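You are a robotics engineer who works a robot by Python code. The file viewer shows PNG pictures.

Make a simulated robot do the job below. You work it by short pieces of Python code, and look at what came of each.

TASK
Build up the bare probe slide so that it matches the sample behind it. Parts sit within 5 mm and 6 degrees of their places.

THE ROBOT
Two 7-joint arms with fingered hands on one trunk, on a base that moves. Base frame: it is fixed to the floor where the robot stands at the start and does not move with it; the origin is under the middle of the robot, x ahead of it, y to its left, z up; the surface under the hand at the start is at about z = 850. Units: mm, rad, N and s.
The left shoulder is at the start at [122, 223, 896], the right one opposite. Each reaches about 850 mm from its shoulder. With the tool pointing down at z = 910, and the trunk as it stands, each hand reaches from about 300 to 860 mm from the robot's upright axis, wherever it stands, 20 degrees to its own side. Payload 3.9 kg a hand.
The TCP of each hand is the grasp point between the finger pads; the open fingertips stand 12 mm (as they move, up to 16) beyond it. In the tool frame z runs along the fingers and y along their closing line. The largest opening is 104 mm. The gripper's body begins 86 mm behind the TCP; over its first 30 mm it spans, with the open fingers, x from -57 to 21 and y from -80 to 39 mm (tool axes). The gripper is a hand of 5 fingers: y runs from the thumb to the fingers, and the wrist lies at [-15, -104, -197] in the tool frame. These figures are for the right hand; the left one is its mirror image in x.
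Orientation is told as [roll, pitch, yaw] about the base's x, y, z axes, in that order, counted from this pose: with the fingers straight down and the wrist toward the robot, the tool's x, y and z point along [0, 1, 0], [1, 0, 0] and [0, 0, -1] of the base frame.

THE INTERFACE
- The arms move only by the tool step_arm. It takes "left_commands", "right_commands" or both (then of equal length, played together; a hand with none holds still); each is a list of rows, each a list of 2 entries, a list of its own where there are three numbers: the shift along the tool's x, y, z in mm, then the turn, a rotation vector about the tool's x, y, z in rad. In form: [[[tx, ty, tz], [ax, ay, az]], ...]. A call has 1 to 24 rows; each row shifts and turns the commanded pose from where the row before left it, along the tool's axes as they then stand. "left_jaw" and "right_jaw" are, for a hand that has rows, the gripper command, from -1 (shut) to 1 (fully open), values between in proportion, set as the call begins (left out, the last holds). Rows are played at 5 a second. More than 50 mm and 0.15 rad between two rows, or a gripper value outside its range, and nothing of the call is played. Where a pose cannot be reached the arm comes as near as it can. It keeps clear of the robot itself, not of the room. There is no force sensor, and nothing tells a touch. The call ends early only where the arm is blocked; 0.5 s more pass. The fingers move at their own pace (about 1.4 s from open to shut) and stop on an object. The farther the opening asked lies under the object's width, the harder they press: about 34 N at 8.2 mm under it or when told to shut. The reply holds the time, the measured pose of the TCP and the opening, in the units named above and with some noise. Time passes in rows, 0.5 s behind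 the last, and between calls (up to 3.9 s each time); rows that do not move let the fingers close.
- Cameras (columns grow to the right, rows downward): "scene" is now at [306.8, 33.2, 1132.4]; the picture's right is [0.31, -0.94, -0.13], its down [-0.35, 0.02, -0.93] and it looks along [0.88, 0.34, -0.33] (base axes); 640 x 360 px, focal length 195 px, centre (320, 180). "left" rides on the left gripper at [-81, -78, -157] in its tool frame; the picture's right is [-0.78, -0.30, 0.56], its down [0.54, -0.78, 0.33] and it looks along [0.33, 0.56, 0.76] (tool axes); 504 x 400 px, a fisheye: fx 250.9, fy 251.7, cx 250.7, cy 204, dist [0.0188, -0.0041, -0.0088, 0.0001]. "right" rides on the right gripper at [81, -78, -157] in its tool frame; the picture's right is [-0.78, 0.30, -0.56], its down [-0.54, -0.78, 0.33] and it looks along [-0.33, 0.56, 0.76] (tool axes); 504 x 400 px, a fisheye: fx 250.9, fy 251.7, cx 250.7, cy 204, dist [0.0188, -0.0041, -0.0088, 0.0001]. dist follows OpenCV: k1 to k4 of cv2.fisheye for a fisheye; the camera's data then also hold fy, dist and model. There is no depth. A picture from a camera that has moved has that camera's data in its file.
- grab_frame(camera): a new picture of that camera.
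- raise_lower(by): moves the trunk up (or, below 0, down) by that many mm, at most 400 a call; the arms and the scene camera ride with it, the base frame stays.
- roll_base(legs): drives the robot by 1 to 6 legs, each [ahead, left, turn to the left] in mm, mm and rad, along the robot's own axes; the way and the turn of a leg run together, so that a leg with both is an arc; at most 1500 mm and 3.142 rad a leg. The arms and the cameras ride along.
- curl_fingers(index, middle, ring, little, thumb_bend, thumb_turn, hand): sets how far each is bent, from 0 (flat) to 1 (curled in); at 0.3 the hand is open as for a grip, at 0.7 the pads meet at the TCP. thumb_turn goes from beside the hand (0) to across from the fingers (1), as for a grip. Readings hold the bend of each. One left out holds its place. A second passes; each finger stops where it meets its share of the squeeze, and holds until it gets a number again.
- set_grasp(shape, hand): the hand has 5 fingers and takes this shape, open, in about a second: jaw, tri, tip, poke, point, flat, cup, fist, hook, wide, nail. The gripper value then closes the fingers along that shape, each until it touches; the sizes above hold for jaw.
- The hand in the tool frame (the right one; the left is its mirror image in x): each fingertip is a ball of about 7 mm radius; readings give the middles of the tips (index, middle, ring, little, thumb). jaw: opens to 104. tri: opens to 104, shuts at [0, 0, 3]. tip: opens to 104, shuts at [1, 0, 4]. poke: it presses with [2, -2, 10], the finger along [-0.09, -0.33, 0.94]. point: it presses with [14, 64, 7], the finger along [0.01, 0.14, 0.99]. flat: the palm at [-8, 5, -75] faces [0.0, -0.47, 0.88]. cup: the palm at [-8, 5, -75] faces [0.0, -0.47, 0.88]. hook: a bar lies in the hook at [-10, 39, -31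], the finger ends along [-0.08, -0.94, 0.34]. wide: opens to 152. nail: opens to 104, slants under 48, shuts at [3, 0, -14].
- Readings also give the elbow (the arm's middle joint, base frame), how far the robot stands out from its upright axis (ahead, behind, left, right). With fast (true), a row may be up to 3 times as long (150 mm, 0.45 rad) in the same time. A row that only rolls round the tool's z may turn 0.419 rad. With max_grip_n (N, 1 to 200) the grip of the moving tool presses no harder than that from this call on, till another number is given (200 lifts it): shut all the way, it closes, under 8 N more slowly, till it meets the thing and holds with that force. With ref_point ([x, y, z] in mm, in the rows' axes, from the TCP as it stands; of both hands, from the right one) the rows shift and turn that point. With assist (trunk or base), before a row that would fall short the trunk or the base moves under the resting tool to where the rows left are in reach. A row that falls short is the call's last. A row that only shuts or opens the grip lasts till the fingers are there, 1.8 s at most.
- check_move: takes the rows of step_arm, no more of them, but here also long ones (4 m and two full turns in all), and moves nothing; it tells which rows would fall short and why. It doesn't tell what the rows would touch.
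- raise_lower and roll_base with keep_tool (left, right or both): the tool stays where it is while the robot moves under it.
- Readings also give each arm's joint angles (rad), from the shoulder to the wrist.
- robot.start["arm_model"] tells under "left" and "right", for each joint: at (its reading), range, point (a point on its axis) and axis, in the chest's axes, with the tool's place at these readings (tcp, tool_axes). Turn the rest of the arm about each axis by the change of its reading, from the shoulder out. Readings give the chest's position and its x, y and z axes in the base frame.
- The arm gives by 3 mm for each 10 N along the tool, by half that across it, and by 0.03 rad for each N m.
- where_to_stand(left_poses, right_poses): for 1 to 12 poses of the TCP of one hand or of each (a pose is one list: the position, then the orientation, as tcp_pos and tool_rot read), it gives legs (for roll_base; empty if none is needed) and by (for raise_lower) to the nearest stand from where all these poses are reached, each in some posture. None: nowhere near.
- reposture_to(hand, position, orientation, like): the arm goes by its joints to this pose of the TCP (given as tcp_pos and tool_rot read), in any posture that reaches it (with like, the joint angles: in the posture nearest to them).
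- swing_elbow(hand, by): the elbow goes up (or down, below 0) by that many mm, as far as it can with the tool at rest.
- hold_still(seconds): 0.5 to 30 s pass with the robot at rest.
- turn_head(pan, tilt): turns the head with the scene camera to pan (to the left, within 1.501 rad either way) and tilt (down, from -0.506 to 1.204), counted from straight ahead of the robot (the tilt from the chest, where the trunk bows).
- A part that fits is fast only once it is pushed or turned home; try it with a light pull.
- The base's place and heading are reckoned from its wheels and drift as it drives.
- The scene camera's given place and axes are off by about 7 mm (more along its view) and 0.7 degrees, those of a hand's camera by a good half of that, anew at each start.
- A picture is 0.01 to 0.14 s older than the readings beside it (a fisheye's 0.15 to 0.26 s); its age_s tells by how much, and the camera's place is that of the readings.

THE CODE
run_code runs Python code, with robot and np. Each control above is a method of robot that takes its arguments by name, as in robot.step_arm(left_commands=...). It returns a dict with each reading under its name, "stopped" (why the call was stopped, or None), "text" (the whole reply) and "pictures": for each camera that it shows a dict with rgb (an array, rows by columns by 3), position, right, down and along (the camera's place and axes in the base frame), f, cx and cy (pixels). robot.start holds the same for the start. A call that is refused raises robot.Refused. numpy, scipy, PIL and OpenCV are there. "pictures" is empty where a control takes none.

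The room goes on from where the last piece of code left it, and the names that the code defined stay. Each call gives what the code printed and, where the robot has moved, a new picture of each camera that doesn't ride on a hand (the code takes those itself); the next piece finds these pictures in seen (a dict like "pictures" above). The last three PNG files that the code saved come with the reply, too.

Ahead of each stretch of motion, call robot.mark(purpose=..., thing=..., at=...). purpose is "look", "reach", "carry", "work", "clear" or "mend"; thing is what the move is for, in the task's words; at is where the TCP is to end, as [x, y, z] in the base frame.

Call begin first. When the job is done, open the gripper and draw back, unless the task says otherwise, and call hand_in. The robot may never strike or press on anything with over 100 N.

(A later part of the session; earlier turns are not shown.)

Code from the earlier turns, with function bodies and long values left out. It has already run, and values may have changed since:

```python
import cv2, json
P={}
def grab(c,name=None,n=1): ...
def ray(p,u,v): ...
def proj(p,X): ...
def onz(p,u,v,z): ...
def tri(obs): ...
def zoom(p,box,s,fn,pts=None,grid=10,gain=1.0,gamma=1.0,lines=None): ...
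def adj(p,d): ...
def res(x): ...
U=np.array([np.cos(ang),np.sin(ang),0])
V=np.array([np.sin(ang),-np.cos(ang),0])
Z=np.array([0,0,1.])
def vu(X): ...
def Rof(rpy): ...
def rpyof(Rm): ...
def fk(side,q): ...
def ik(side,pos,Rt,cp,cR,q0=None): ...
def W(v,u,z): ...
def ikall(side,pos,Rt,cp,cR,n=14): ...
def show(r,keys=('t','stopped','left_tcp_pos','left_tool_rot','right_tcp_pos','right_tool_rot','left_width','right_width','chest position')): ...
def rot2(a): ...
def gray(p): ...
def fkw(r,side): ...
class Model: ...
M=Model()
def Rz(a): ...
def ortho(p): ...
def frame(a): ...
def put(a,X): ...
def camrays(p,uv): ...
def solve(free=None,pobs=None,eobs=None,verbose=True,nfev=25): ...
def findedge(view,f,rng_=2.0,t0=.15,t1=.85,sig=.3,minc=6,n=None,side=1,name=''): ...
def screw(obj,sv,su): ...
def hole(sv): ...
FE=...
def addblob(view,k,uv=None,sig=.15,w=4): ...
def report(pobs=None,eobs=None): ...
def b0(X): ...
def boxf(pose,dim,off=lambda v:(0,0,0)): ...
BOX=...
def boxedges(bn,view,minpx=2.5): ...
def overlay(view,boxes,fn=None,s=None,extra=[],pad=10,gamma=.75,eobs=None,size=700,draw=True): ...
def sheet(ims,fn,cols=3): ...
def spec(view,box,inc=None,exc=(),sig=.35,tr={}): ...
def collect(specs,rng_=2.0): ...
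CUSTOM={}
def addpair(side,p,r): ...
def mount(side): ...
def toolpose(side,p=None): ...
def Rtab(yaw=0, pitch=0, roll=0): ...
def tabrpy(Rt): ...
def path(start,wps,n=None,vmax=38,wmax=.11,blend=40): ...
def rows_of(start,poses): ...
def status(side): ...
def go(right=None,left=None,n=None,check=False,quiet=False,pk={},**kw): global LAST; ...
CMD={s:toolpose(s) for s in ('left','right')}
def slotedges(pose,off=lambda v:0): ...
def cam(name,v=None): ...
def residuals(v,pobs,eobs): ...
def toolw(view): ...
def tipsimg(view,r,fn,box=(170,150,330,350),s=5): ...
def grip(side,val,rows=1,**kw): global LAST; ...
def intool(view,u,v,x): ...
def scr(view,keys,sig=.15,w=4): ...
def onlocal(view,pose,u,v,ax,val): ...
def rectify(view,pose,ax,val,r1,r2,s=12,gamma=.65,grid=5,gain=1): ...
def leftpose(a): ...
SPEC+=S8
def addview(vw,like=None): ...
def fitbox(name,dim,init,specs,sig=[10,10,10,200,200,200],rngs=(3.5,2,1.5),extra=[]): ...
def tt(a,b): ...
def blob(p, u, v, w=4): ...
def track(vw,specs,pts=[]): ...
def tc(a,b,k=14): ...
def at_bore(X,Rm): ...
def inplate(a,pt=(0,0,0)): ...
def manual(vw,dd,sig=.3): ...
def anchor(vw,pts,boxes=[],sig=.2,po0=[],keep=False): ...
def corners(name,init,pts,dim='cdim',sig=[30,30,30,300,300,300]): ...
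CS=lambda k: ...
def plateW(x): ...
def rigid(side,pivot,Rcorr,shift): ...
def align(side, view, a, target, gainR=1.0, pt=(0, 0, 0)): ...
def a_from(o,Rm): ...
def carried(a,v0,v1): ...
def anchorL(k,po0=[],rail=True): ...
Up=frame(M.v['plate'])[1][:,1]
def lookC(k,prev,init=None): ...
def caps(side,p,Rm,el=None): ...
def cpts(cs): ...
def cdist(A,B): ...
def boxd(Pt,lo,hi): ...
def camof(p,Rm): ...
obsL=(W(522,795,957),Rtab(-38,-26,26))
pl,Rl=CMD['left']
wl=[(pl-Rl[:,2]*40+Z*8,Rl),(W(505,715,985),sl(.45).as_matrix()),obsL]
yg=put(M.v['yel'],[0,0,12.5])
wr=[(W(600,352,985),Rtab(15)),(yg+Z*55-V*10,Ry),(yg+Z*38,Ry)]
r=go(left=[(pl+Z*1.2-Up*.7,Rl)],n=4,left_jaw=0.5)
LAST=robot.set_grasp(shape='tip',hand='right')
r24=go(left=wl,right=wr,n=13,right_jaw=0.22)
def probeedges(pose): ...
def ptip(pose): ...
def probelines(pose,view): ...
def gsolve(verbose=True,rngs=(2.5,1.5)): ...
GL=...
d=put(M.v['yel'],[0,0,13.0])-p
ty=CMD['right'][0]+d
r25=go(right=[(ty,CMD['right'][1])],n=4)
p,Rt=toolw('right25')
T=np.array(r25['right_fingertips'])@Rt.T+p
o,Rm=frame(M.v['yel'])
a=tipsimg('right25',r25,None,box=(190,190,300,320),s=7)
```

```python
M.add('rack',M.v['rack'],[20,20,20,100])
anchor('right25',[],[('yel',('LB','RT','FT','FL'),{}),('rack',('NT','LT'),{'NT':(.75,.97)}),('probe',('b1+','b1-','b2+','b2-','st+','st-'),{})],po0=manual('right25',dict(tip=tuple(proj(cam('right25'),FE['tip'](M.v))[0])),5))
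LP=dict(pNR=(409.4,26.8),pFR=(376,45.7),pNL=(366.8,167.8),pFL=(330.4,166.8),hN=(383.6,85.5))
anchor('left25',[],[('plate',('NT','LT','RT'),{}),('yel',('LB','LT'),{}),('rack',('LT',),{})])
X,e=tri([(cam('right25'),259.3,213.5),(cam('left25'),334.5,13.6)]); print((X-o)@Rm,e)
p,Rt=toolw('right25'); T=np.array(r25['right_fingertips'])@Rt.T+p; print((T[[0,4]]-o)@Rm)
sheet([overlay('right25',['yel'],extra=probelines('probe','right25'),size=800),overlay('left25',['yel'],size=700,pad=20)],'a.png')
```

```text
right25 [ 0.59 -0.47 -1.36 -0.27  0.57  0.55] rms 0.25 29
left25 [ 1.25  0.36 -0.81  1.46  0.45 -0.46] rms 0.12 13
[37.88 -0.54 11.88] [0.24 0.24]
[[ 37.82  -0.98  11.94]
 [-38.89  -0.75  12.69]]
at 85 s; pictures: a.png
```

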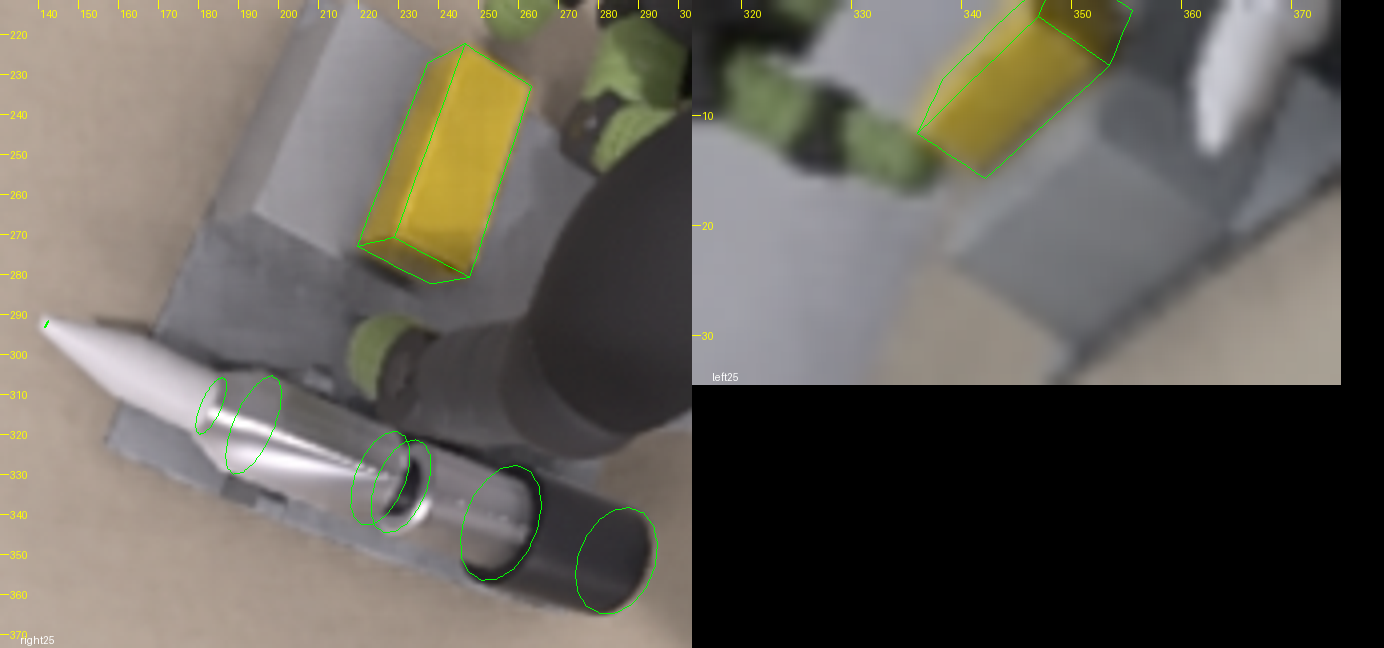

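```python
Ryc=CMD['right'][1]; ty=ty-Z*3.6+U*0.5+V*0.5
go(right=[(ty,Ryc)],n=1)
r26=grip('right',-1,max_grip_n=15)
grab('left','left26',3); grab('right','right26',3)
robot.mark(purpose='carry',thing='yellow stop',at=[float(a) for a in plateW([0,-6,12])])
r27=go(right=[(ty+Z*9,Ryc)],n=3); print(r27['right_fingertips'],r27['t'])
grab('left','left27',3); grab('right','right27',3)
sheet([zoom(P['right%d'%k],(200,200,300,310),5,None,gamma=.7) for k in (25,26,27)]+[zoom(P['left%d'%k],(315,0,370,35),9,None,gamma=.7) for k in (25,26,27)],'a.png')
```

```text
right at [698.68 356.66 920.73] [-0.05 -0.11  0.19] | off cmd [0.59 0.55 0.  ] mrad [-0.92 -1.9   3.35] w 61.4
right at [698.63 355.4  923.13] [-0.05 -0.18  0.2 ] | off cmd [ 0.54 -0.72  2.4 ] mrad [-0.89 -3.19  3.43] w 42.7
[[0.0, 27.9, 3.9], [-8.8, -4.0, -49.6], [-24.7, -6.9, -58.1], [-36.9, -7.9, -63.5], [-0.1, -26.9, 2.0]] [0.54, 0.95, 0.97, 0.98, 0.53, 1.0]
right at [697.75 357.01 930.41] [-0.04 -0.11  0.22] | off cmd [-0.34  0.89  0.68] mrad [-0.68 -1.86  3.8 ] w 38.0
[[1.2, 26.0, 3.3], [-8.9, -1.7, -56.2], [-25.0, -4.9, -64.3], [-37.3, -6.0, -69.1], [0.1, -26.1, 2.9]] 88.2
at 88 s; pictures: scene, a.png
```

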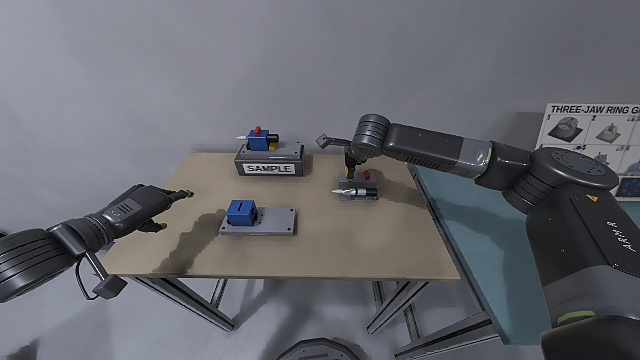

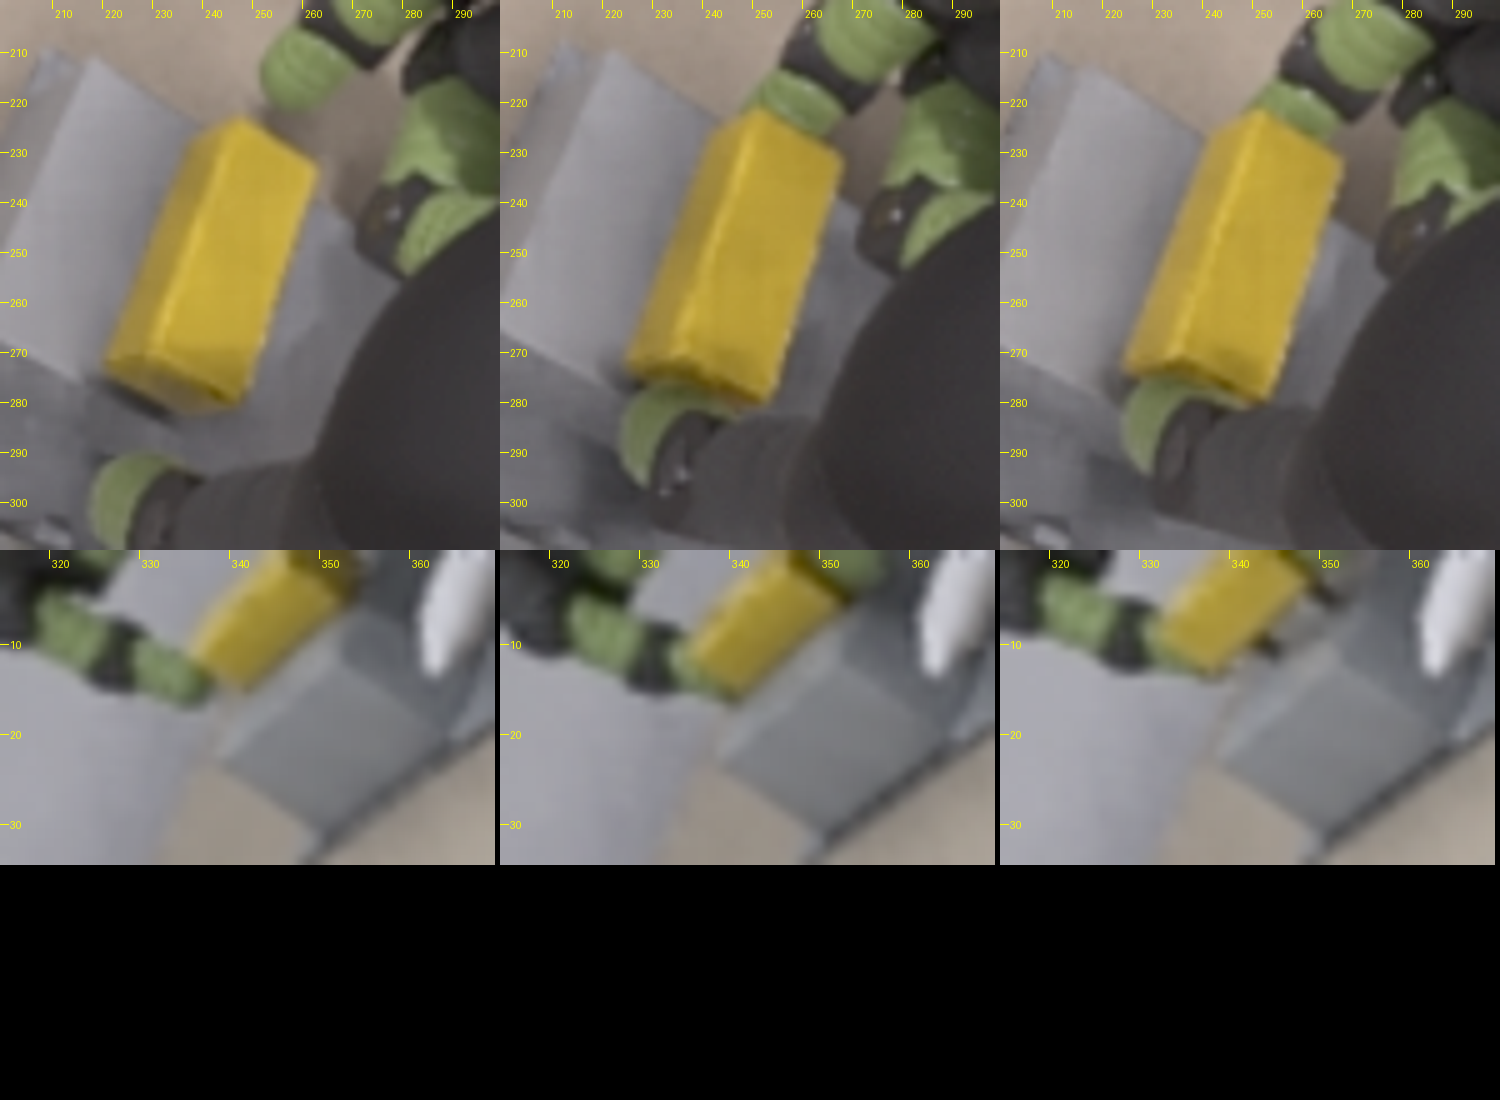

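```python
r28=go(right=[(ty+Z*34,Ryc)],n=4); print(r28['right_fingertips'],r28['t'])
grab('left','left28',3); grab('right','right28',3)
def ymask(p,box=(205,205,290,300)):
    a=p['rgb'][box[1]:box[3],box[0]:box[2]].astype(float); m=np.clip(((a[...,0]-a[...,2])/(a[...,0]+a[...,2]+20)-.25)/.1,0,1)*np.clip((a[...,0]-a[...,1])/6,0,1)
    yy,xx=np.mgrid[box[1]:box[3],box[0]:box[2]]; return np.round([(m*xx).sum()/m.sum(),(m*yy).sum()/m.sum(),m.sum()],2)
for k in (26,27,28): print(ymask(P['right%d'%k]))
sheet([zoom(P['right%d'%k],(200,200,300,310),6,None,gamma=.7) for k in (27,28)]+[zoom(P['left28'],(300,0,360,35),10,None,gamma=.7)],'a.png')
```

```text
right at [697.91 355.56 954.84] [-0.09 -0.01  0.23] | off cmd [-0.18 -0.56  0.11] mrad [-1.49 -0.14  4.04] w 36.6
[[1.5, 26.6, 4.0], [-8.5, -2.2, -58.4], [-25.4, -5.2, -64.6], [-36.5, -5.5, -70.7], [0.1, -26.1, 2.9]] 89.4
[ 247.42  251.87 1584.78]
[ 247.36  251.51 1553.98]
[ 246.9   250.9  1570.28]
at 89 s; pictures: scene, a.png
```

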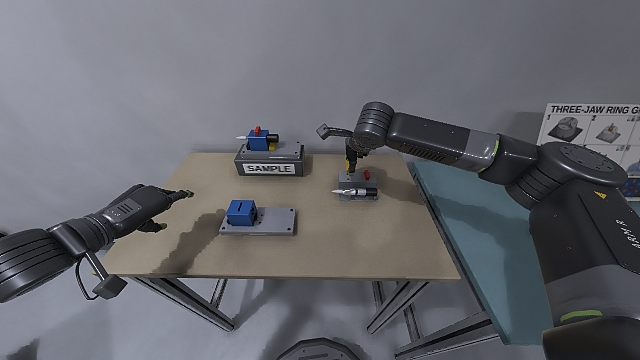

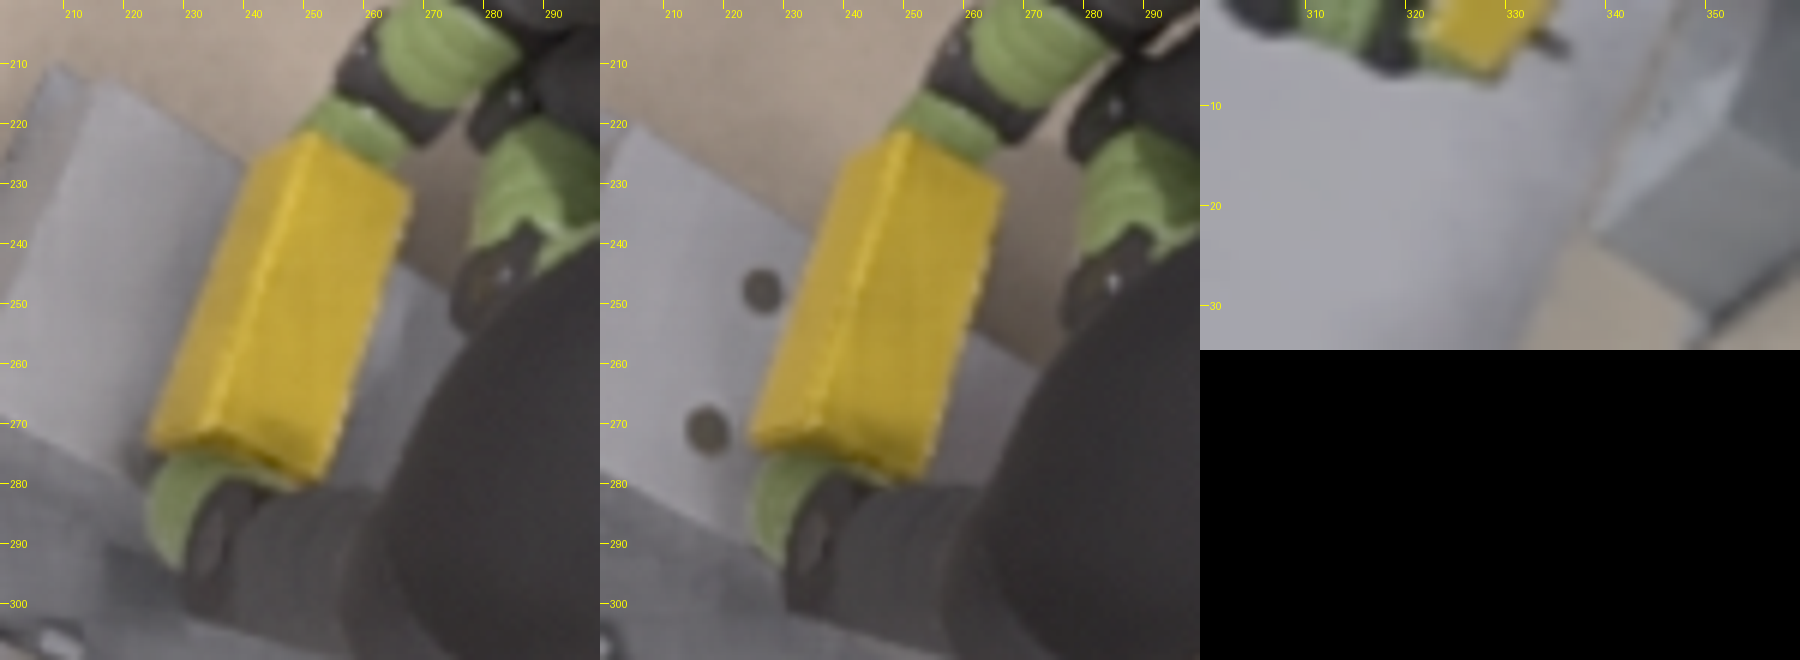

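```python
hv=plateW([0,-36,31.5]); Rp0=Rtab(-0.3)
r29=go(right=[(W(670,400,960),Rp0),(W(552,552,950),Rp0),(hv,Rp0)],n=11); print(r29['right_fingertips'],r29['t'])
grab('left','left29',6); grab('right','right29',6); addview('left29','left25'); addview('right29')
print(ymask(P['right29']))
zoom(P['left29'],(310,10,430,130),8,'a.png',gamma=.7); zoom(P['right29'],(60,110,300,340),5,'b.png',gamma=.7)
```

```text
right at [538.6  577.28 929.89] [-0.09 -0.11 -0.27] | off cmd [-0.02  1.06  0.7 ] mrad [-1.65 -1.92  0.44] w 36.6
[[0.6, 26.8, 3.9], [-9.2, -2.4, -59.0], [-25.4, -5.2, -64.6], [-36.5, -5.5, -70.7], [1.4, -26.2, 2.6]] 92.1
[ 246.97  250.23 1518.32]
at 92 s; pictures: scene, a.png, b.png
```

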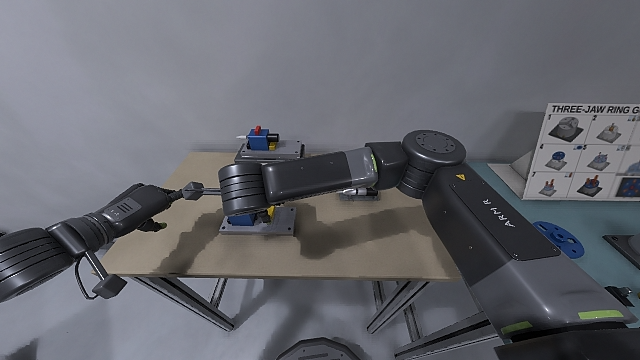

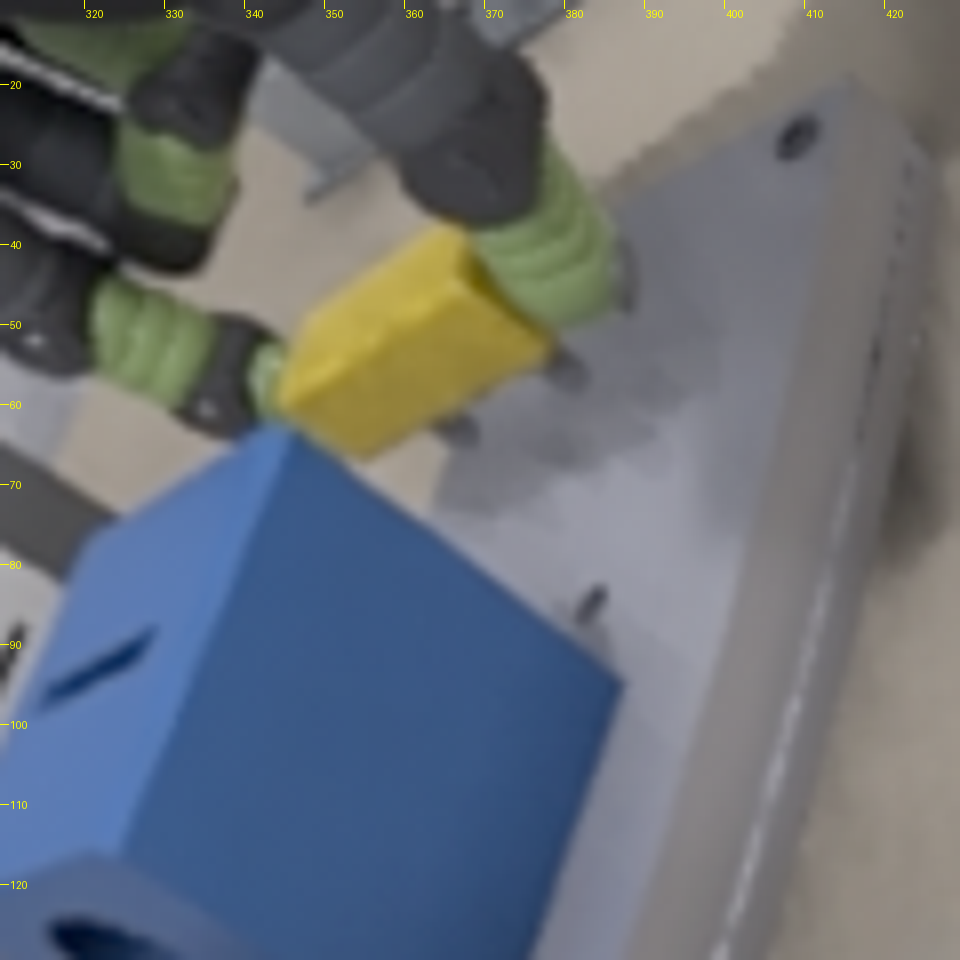

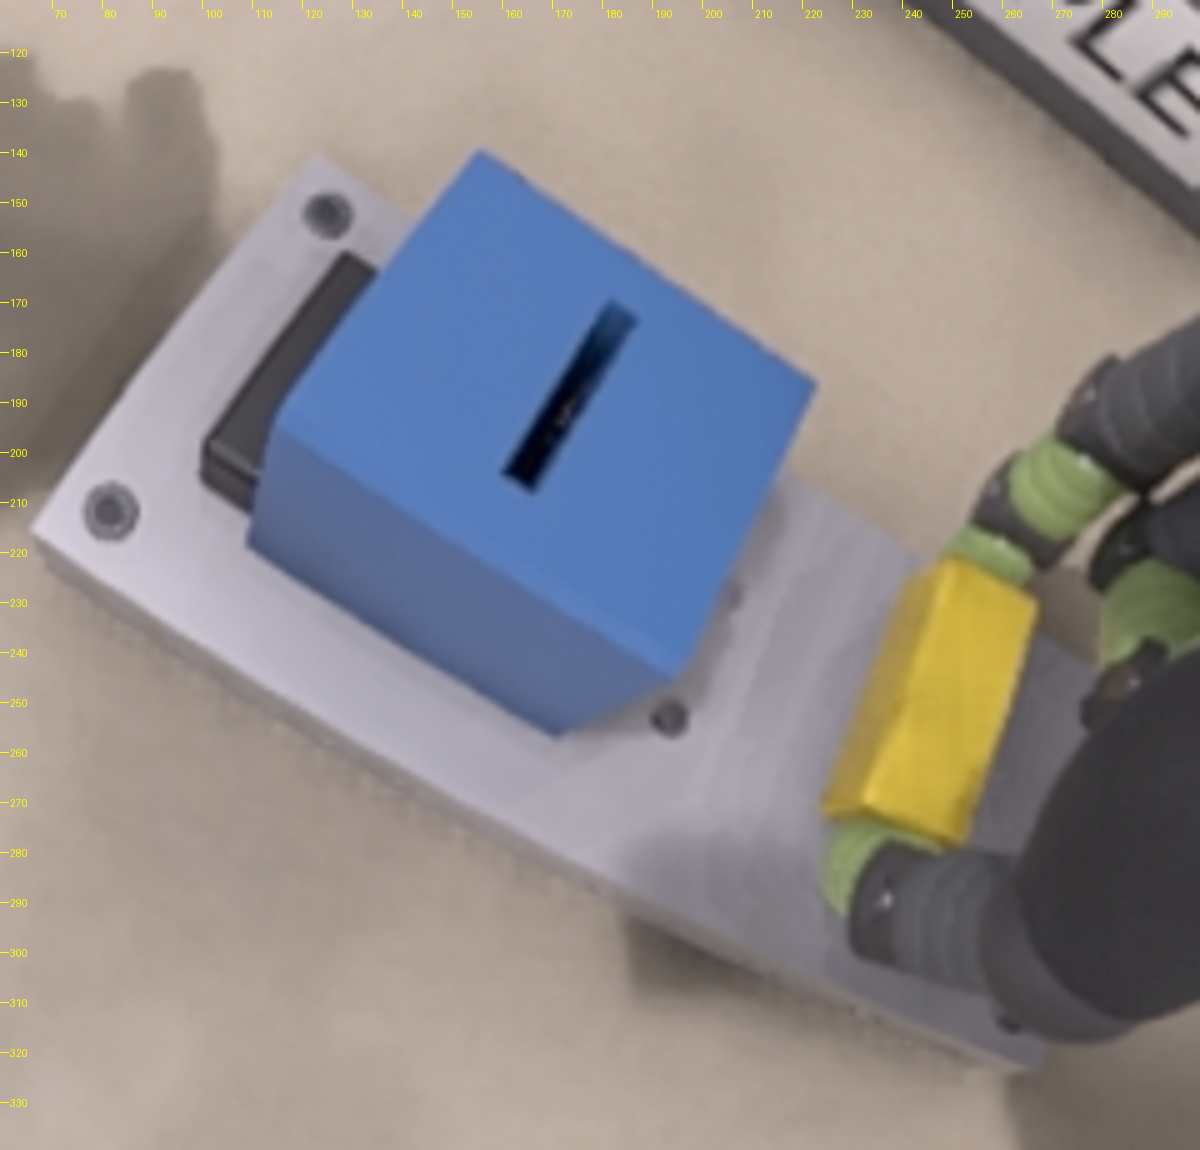

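```python
M.pobs+=manual('right29',dict(pFL=(125.2,152.4),pNL=(81.8,211.7),hN=(193.5,253.1)),.25)
solve(['n_right29'],eobs=[],pobs=[o for o in M.pobs if o['view']=='right29'],verbose=False)
spec('right29','plate',inc=('NT','LT')); spec('right29','cr',inc=('NB','LT','FT','RT','NR','NL'),sig=.3); spec('right29','stop',inc=('LT',))
CUSTOM['slotr']=slotedges('cr'); spec('right29','slotr',sig=.3); spec('left24','slotr',inc=('L','R'))
gsolve(verbose=False); print(M.v['plate'],M.v['cdim'],M.v['slot'],inplate(M.v['cr']),M.v['n_right29'])
def anchorLo(k,extra=[],crinc=('NB','NR','FT','FL','NL')):
    vw='left%d'%k; c0=P['left24']['rgb'].astype(np.float32).mean(2); c1=P[vw]['rgb'].astype(np.float32).mean(2)
    return anchor(vw,[],[('plate',('NT','LT'),{}),('stop',('NB','NL','LB','FL'),{}),('cr',crinc,{'FL':(.45,.95),'NL':(.35,.9)})]+extra,po0=[dict(view=vw,f=FE[n],uv=shifted(c0,c1,uv),sig=.25,name=n) for n,uv in LP.items() if n in('pNR','pNL','pFL')])
def shifted(c0,c1,uv,w=7,s=4):
    x,y=int(round(uv[0])),int(round(uv[1])); T_=cv2.resize(c0[y-w:y+w+1,x-w:x+w+1],None,fx=8,fy=8,interpolation=cv2.INTER_CUBIC); I=cv2.resize(c1[y-w-s:y+w+s+1,x-w-s:x+w+s+1],None,fx=8,fy=8,interpolation=cv2.INTER_CUBIC)
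    R__=cv2.matchTemplate(I,T_,cv2.TM_CCOEFF_NORMED); iy,ix=np.unravel_index(R__.argmax(),R__.shape); return np.array(uv)+[ix/8-s,iy/8-s]
anchorLo(29)
ini=carried(np.r_[M.v['yel'],0,0],'right25','right29'); ini[2]+=3.5
YS=lambda k:[('right%d'%k,('LB','RT','FL','LT','FT'),{}),('left%d'%k,('LB','RT','LT','NL'),{'RT':(.1,.8)})]
eo=fitbox('y29','ydim',ini,YS(29)); print(inplate(M.v['y29']),M.sd['y29']); report([],eo)
def pinlines(name,L_=11): return [(put(M.v[name],[s*12,0,0]),put(M.v[name],[s*12,0,-L_])) for s in(-1,1)]
sheet([overlay('right29',['y29'],eobs=eo,size=700,extra=pinlines('y29')),overlay('left29',['y29'],eobs=eo,size=700,extra=pinlines('y29'))],'a.png')
sheet([rectify('left29','y29',1,0,(-30,30),(-20,20),12,grid=2)],'b.png')
```

```text
[538.87 612.3  897.67  -2.65] [47.11 56.43 51.69] [-0.12 14.4   2.31] (array([-0.74, 37.43,  0.03]), array([ 0.03,  0.3 , -0.36])) [ 0.16  0.82  1.11 -0.59  1.38 -0.55]
left29 [ 1.61  0.4  -1.47 -0.9   1.99  0.18] rms 0.31 32
(array([  0.28, -36.03,  21.18]), array([-2.53, -0.45,  0.43])) [ 0.25  0.22  0.25 11.26 15.51 20.86]

right29: y29RT [-0.2  0.1  0.1] y29LB [-0.2 -0.2  0. ] y29LT [ 0.3  0.2 -0.1] y29FT [ 0.3 -0. ] y29FL [0.2] 
left29: y29RT [0.1 0.2] y29LB [ 0.2 -0.4] y29LT [-0.2 -0.5] y29NL [0.2 0.4]
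at 92 s; pictures: a.png, b.png
```

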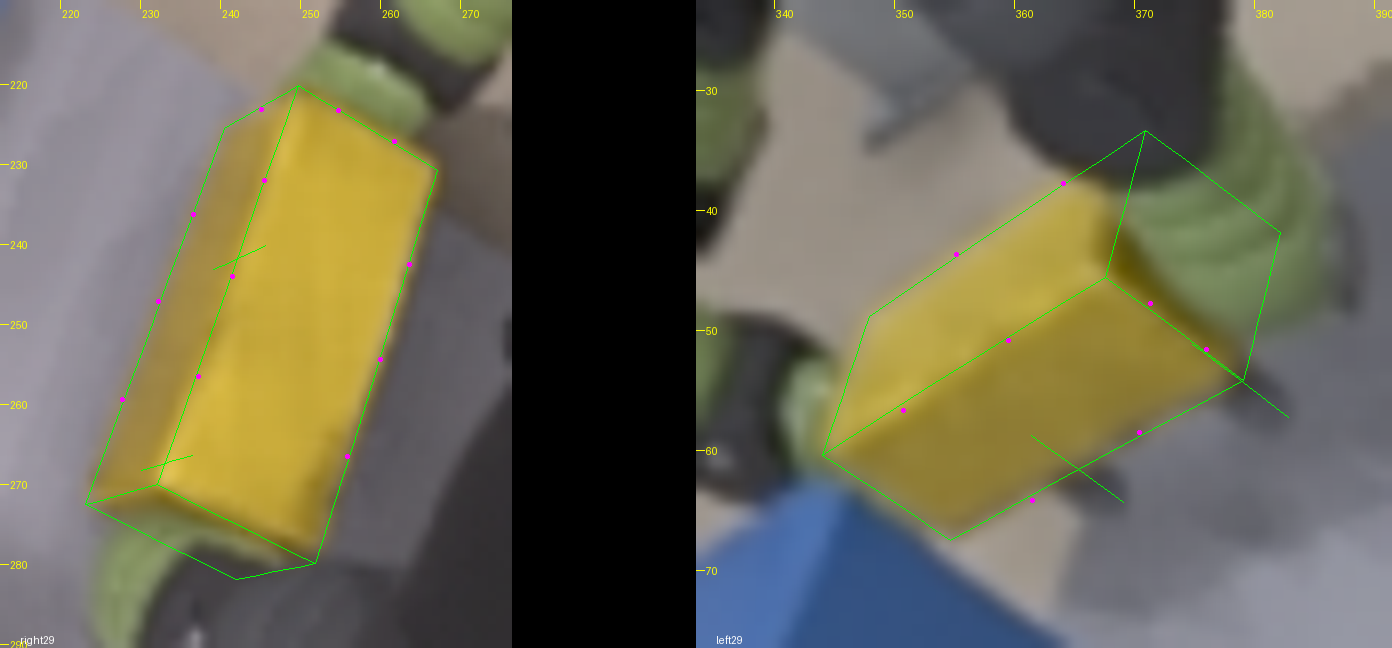

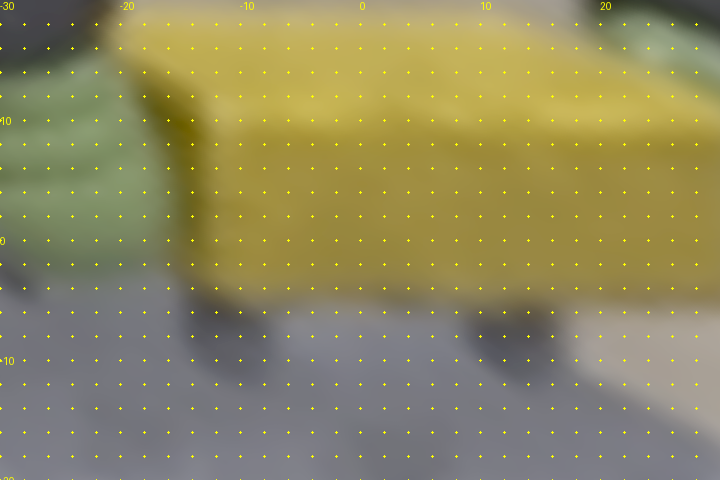

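```python
def pinf(name,s,z=-8.5): return lambda v:put(v[name],[s*12,0,z])
def pinobs(name,view,uvs): return [dict(view=view,f=pinf(name,s),uv=np.array(uv),sig=.25,name='pin') for s,uv in uvs]
uvs=[(s,proj(cam('left29'),put(M.v['y29'],[x,0,-8.5]))[0]) for s,x in((-1,-11.1),(1,12.7))]
M.pri['y29']=(np.r_[M.v['y29'][:3],-3,0,0],np.array([10,10,10,30,15,30]))
solve(['y29'],pobs=pinobs('y29','left29',uvs),eobs=eo); print(inplate(M.v['y29']),inplate(M.v['y29'],(0,0,-10))[0])
g=align('right','right29',M.v['y29'],[0,-5.95,2.5],gainR=.5,pt=(0,0,-11.5)); print(vu(g[0]-CMD['right'][0]))
r30=go(right=[(g[0]+Z*4-Up*6,g[1]),g],n=5,pk=dict(vmax=12,blend=8))
grab('left','left30',8); grab('right','right30',8); addview('left30','left29'); addview('right30','right29')
zoom(P['left30'],(340,30,410,110),12,'a.png',gamma=.7); zoom(P['right30'],(90,130,300,330),5,'b.png',gamma=.7)
```

```text
y29 [539.03 576.6  919.04   4.3  -19.76 -10.92] +- [ 0.23  0.18  0.2   8.85  9.36 11.6 ]
chi2 16.1 n 24 it 3
(array([  0.26, -35.7 ,  21.37]), array([-1.13, -0.63,  0.4 ])) [  0.37 -35.9   11.37]
[-0.19 29.77 -7.37]
right at [538.04 606.49 922.45] [ 0.25  0.   -0.31] | off cmd [-0.39  0.51  0.64] mrad [-5.53 -5.48  3.21] w 36.6
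at 93 s; pictures: scene, a.png, b.png
```

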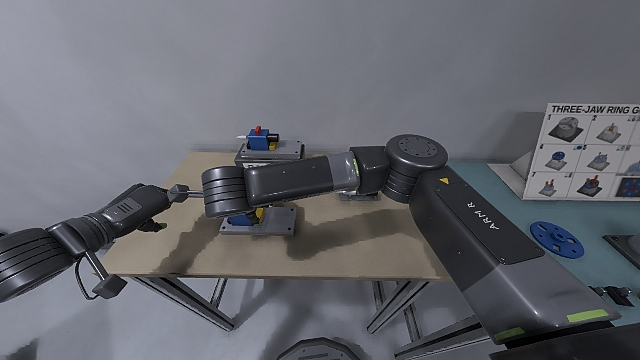

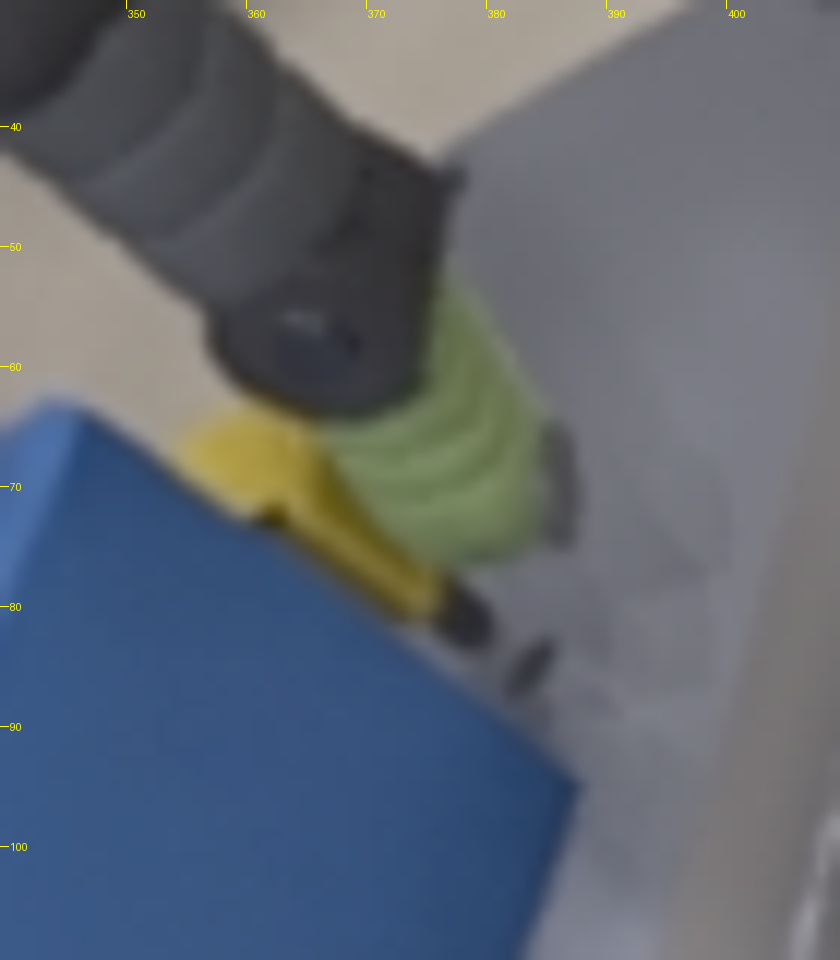

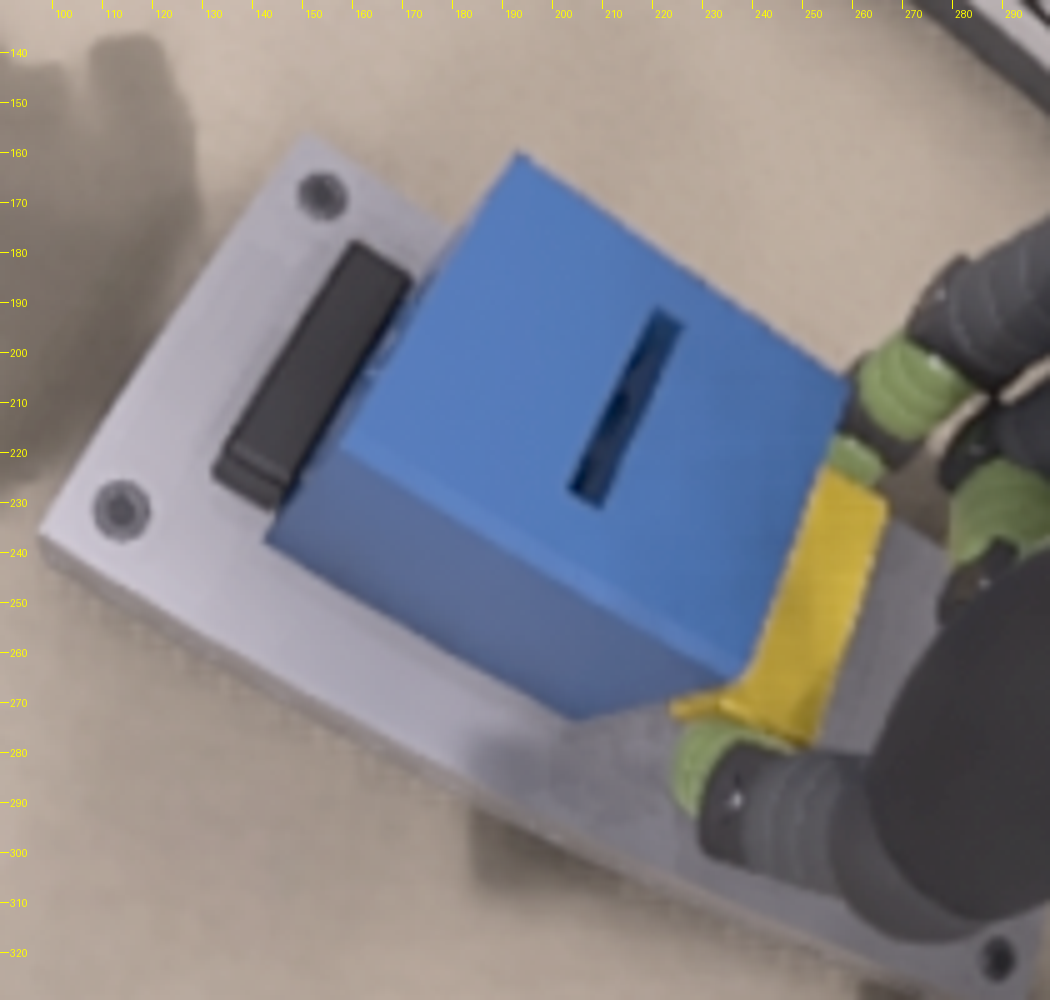

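```python
def anchorR(k,po,crinc=('NB','LT','FT','RT','NR'),extra=[]):
    return anchor('right%d'%k,[],[('plate',('NT','LT'),{}),('cr',crinc,{}),('stop',('LT',),{})]+extra,po0=manual('right%d'%k,po,.25))
anchorR(30,dict(pFL=(154.2,168.6),pNL=(114,231.6),pNR=(289.3,321.3)))
anchorLo(30)
a30=carried(M.v['y29'],'right29','right30'); print('carried',inplate(a30),inplate(a30,(0,0,-11.5))[0])
M.add('y30',a30,[1.5,1.5,1.5,10,10,10]); BOX['y30']=boxf('y30','ydim')
eo=collect([('right30','y30',('RT',),(),.3,{}),('right30','y30',('FT',),(),.3,{'FT':(.1,.6)}),('left30','y30',('NL',),(),.3,{})],2); report([],eo)
im=rectify('left30','plate',1,-5.95,(-26,2),(-6,20),22,grid=2)
sheet([overlay('right30',['y30'],eobs=eo,size=600,extra=pinlines('y30')),overlay('left30',['y30'],eobs=eo,size=600,extra=pinlines('y30')),im],'a.png')
```

```text
right30 [ 2.04 -0.63  0.71 -1.94 -0.2  -0.75] rms 0.33 29
left30 [ 0.86  0.39 -1.2   0.1   1.31  0.21] rms 0.33 32
carried (array([ 0.72, -6.87, 15.55]), array([-0.75, -0.41,  0.35])) [ 0.8  -7.02  4.05]

right30: y30RT [-0.1  0.2  0.1] y30FT [0.6 0.1] 
left30: y30NL [-1.8  0.1]
at 93 s; pictures: a.png
```

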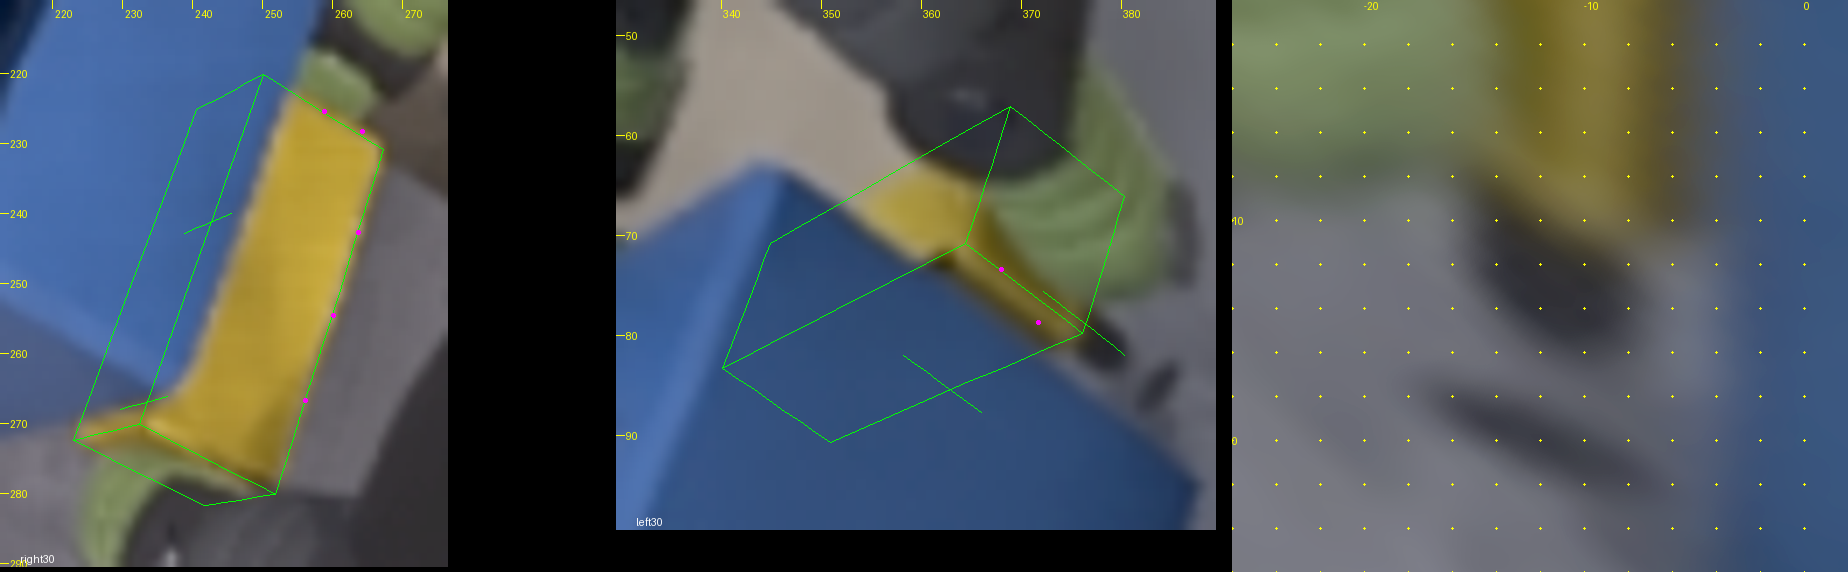

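```python
robot.mark(purpose='work',thing='yellow stop',at=[float(a) for a in plateW([0,-6,9])])
g1=(g[0]-V*1.0+Up*0.65-Z*2,g[1]); g2=(g1[0]-Z*6,g[1])
r31=go(right=[g1,g2],n=4,pk=dict(vmax=3,blend=1))
grab('left','left31',6); grab('right','right31',6); addview('left31','left30'); addview('right31','right30')
sheet([zoom(P['left31'],(340,30,410,110),10,None,gamma=.7),zoom(P['right31'],(140,170,300,340),5,None,gamma=.7)],'a.png')
```

```text
right at [537.55 606.73 917.85] [ 0.4   0.29 -0.42] | off cmd [0.12 0.09 4.04] mrad [-2.86 -0.49  1.41] w 36.5
at 94 s; pictures: scene, a.png
```

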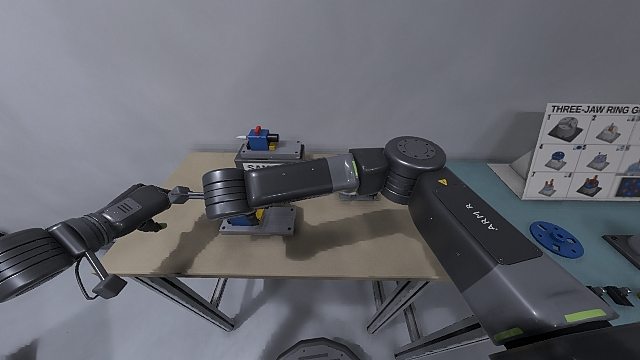

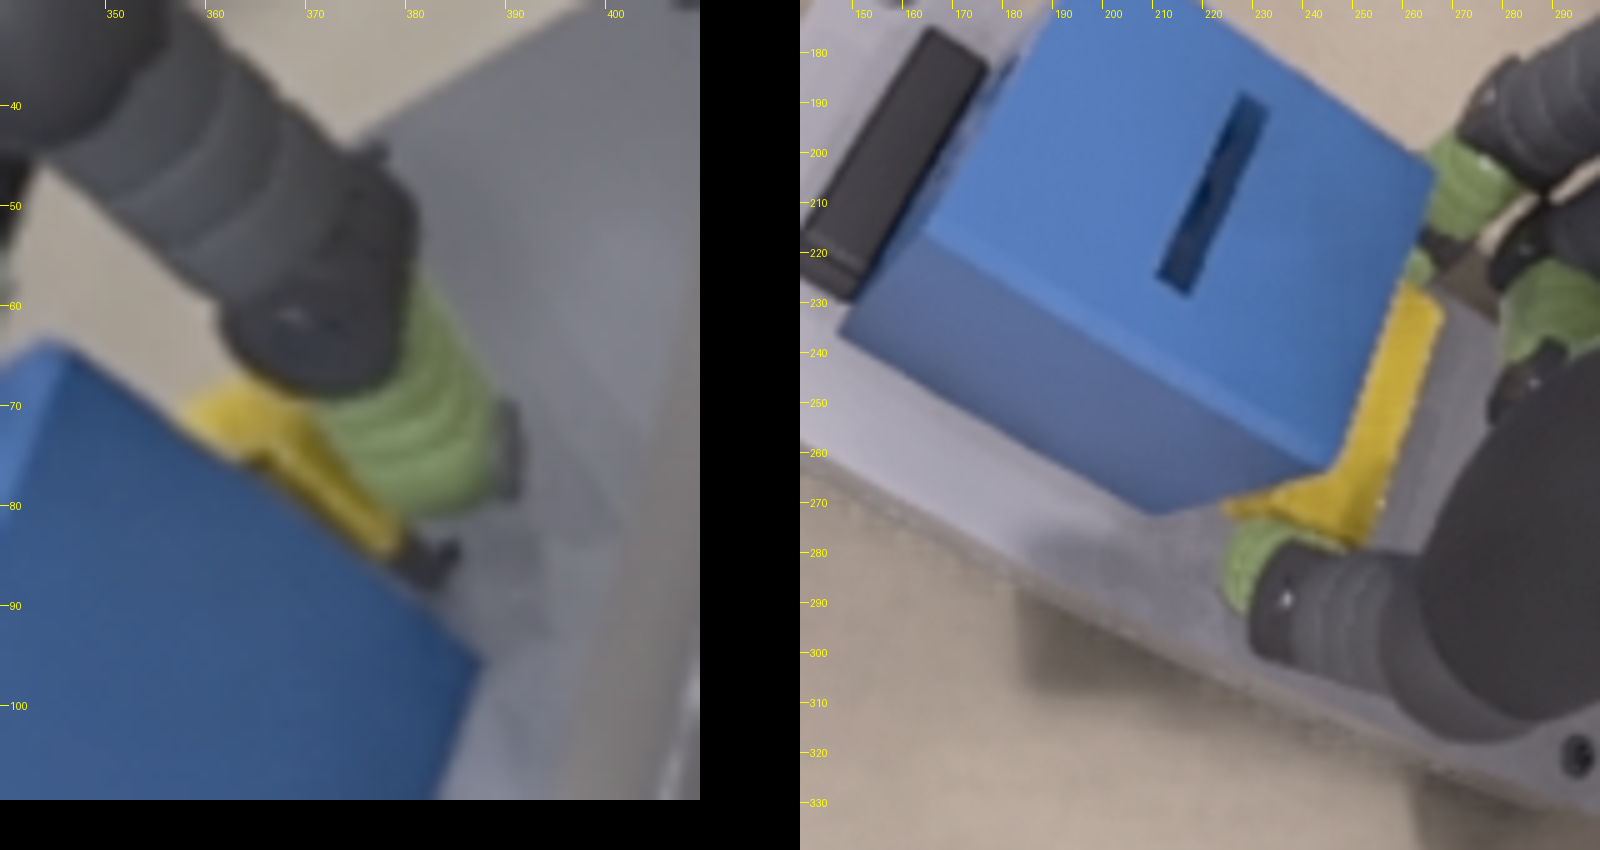

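```python
def scrR(k,prev,names):
    c0=gray(P['right%d'%prev]).astype(np.float32); out={}
    for n in names:
        uv=proj(cam('right%d'%k),FE[n](M.v))[0]
        b=blob(P['right%d'%k],*uv,w=8 if n!='pNR' else 7); out[n]=b[:2]
    return out
print(scrR(30,30,['pFL','pNL','pNR']))
def yR(k,prev):
    anchorR(k,scrR(k,prev,['pFL','pNL','pNR'])); anchorLo(k,crinc=('NB','FT','FL','NL'))
    a=carried(M.v['y29'],'right29','right%d'%k); print('carried',inplate(a),'pins',inplate(a,(0,0,-11.5))[0])
    nm='y%d'%k; M.add(nm,a,[1.5,1.5,1.5,10,10,10]); BOX[nm]=boxf(nm,'ydim')
    sheet([overlay('right%d'%k,[nm],eobs=[],size=600,extra=pinlines(nm)),overlay('left%d'%k,[nm],eobs=[],size=600,extra=pinlines(nm)),rectify('left%d'%k,'plate',1,-5.95,(-26,2),(-6,20),22,grid=2)],'a.png')
yR(31,30)
```

```text
{'pFL': (np.float64(154.18654295546202), np.float64(168.82382985436655)), 'pNL': (np.float64(113.93355610173701), np.float64(231.65941288558724)), 'pNR': (np.float64(289.20345074945857), np.float64(321.3639677667926))}
right31 [-0.04 -0.36  0.28 -0.37 -0.89 -1.7 ] rms 0.33 29
left31 [-0.49  0.26 -0.78 -0.56 -0.17 -1.01] rms 0.34 28
carried (array([-0.64, -4.77, 10.05]), array([-0.57, -0.15,  0.36])) pins [-0.61 -4.88 -1.45]
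at 94 s; pictures: a.png
```

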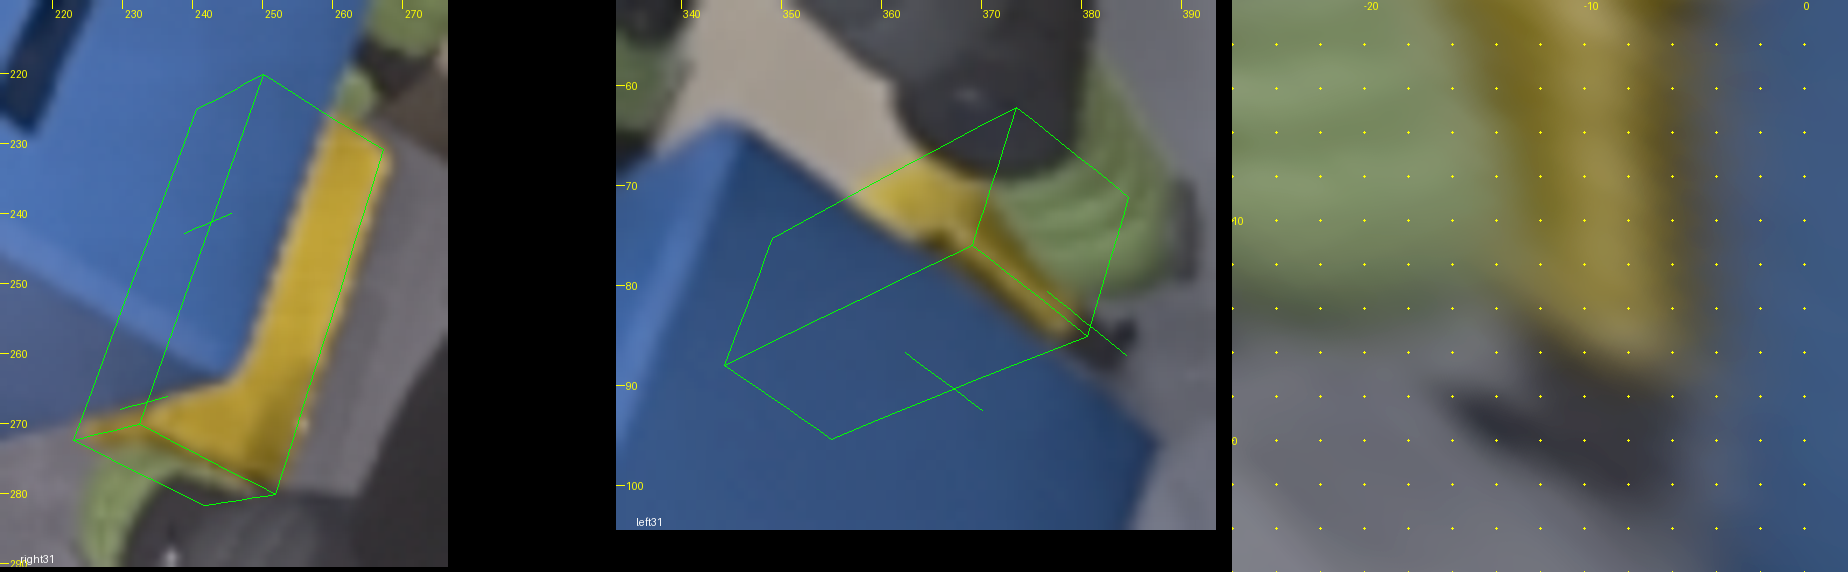

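```python
robot.mark(purpose='mend',thing='yellow stop',at=[float(a) for a in plateW([0,-6,23])])
g3=(g2[0]+Z*5.5-Up*1.6+V*0.4,g[1])
r32=go(right=[(g2[0]+Z*5,g[1]),g3],n=3,pk=dict(vmax=4,blend=1))
grab('left','left32',8); grab('right','right32',8); addview('left32','left31'); addview('right32','right31')
yR(32,31)
```

```text
right at [538.31 604.01 919.5 ] [ 0.18  0.48 -0.33] | off cmd [ 0.48 -1.02  0.19] mrad [-6.72  2.97  2.98] w 37.2
right32 [-2.77 -0.9  -0.39 -2.41 -2.13 -1.42] rms 0.3 29
left32 [ 0.75  1.21 -1.3  -1.37  0.99 -0.58] rms 0.33 28
carried (array([-1.1 , -4.87, 10.66]), array([-0.76,  0.17,  0.39])) pins [-1.13 -5.02 -0.84]
at 95 s; pictures: scene, a.png
```

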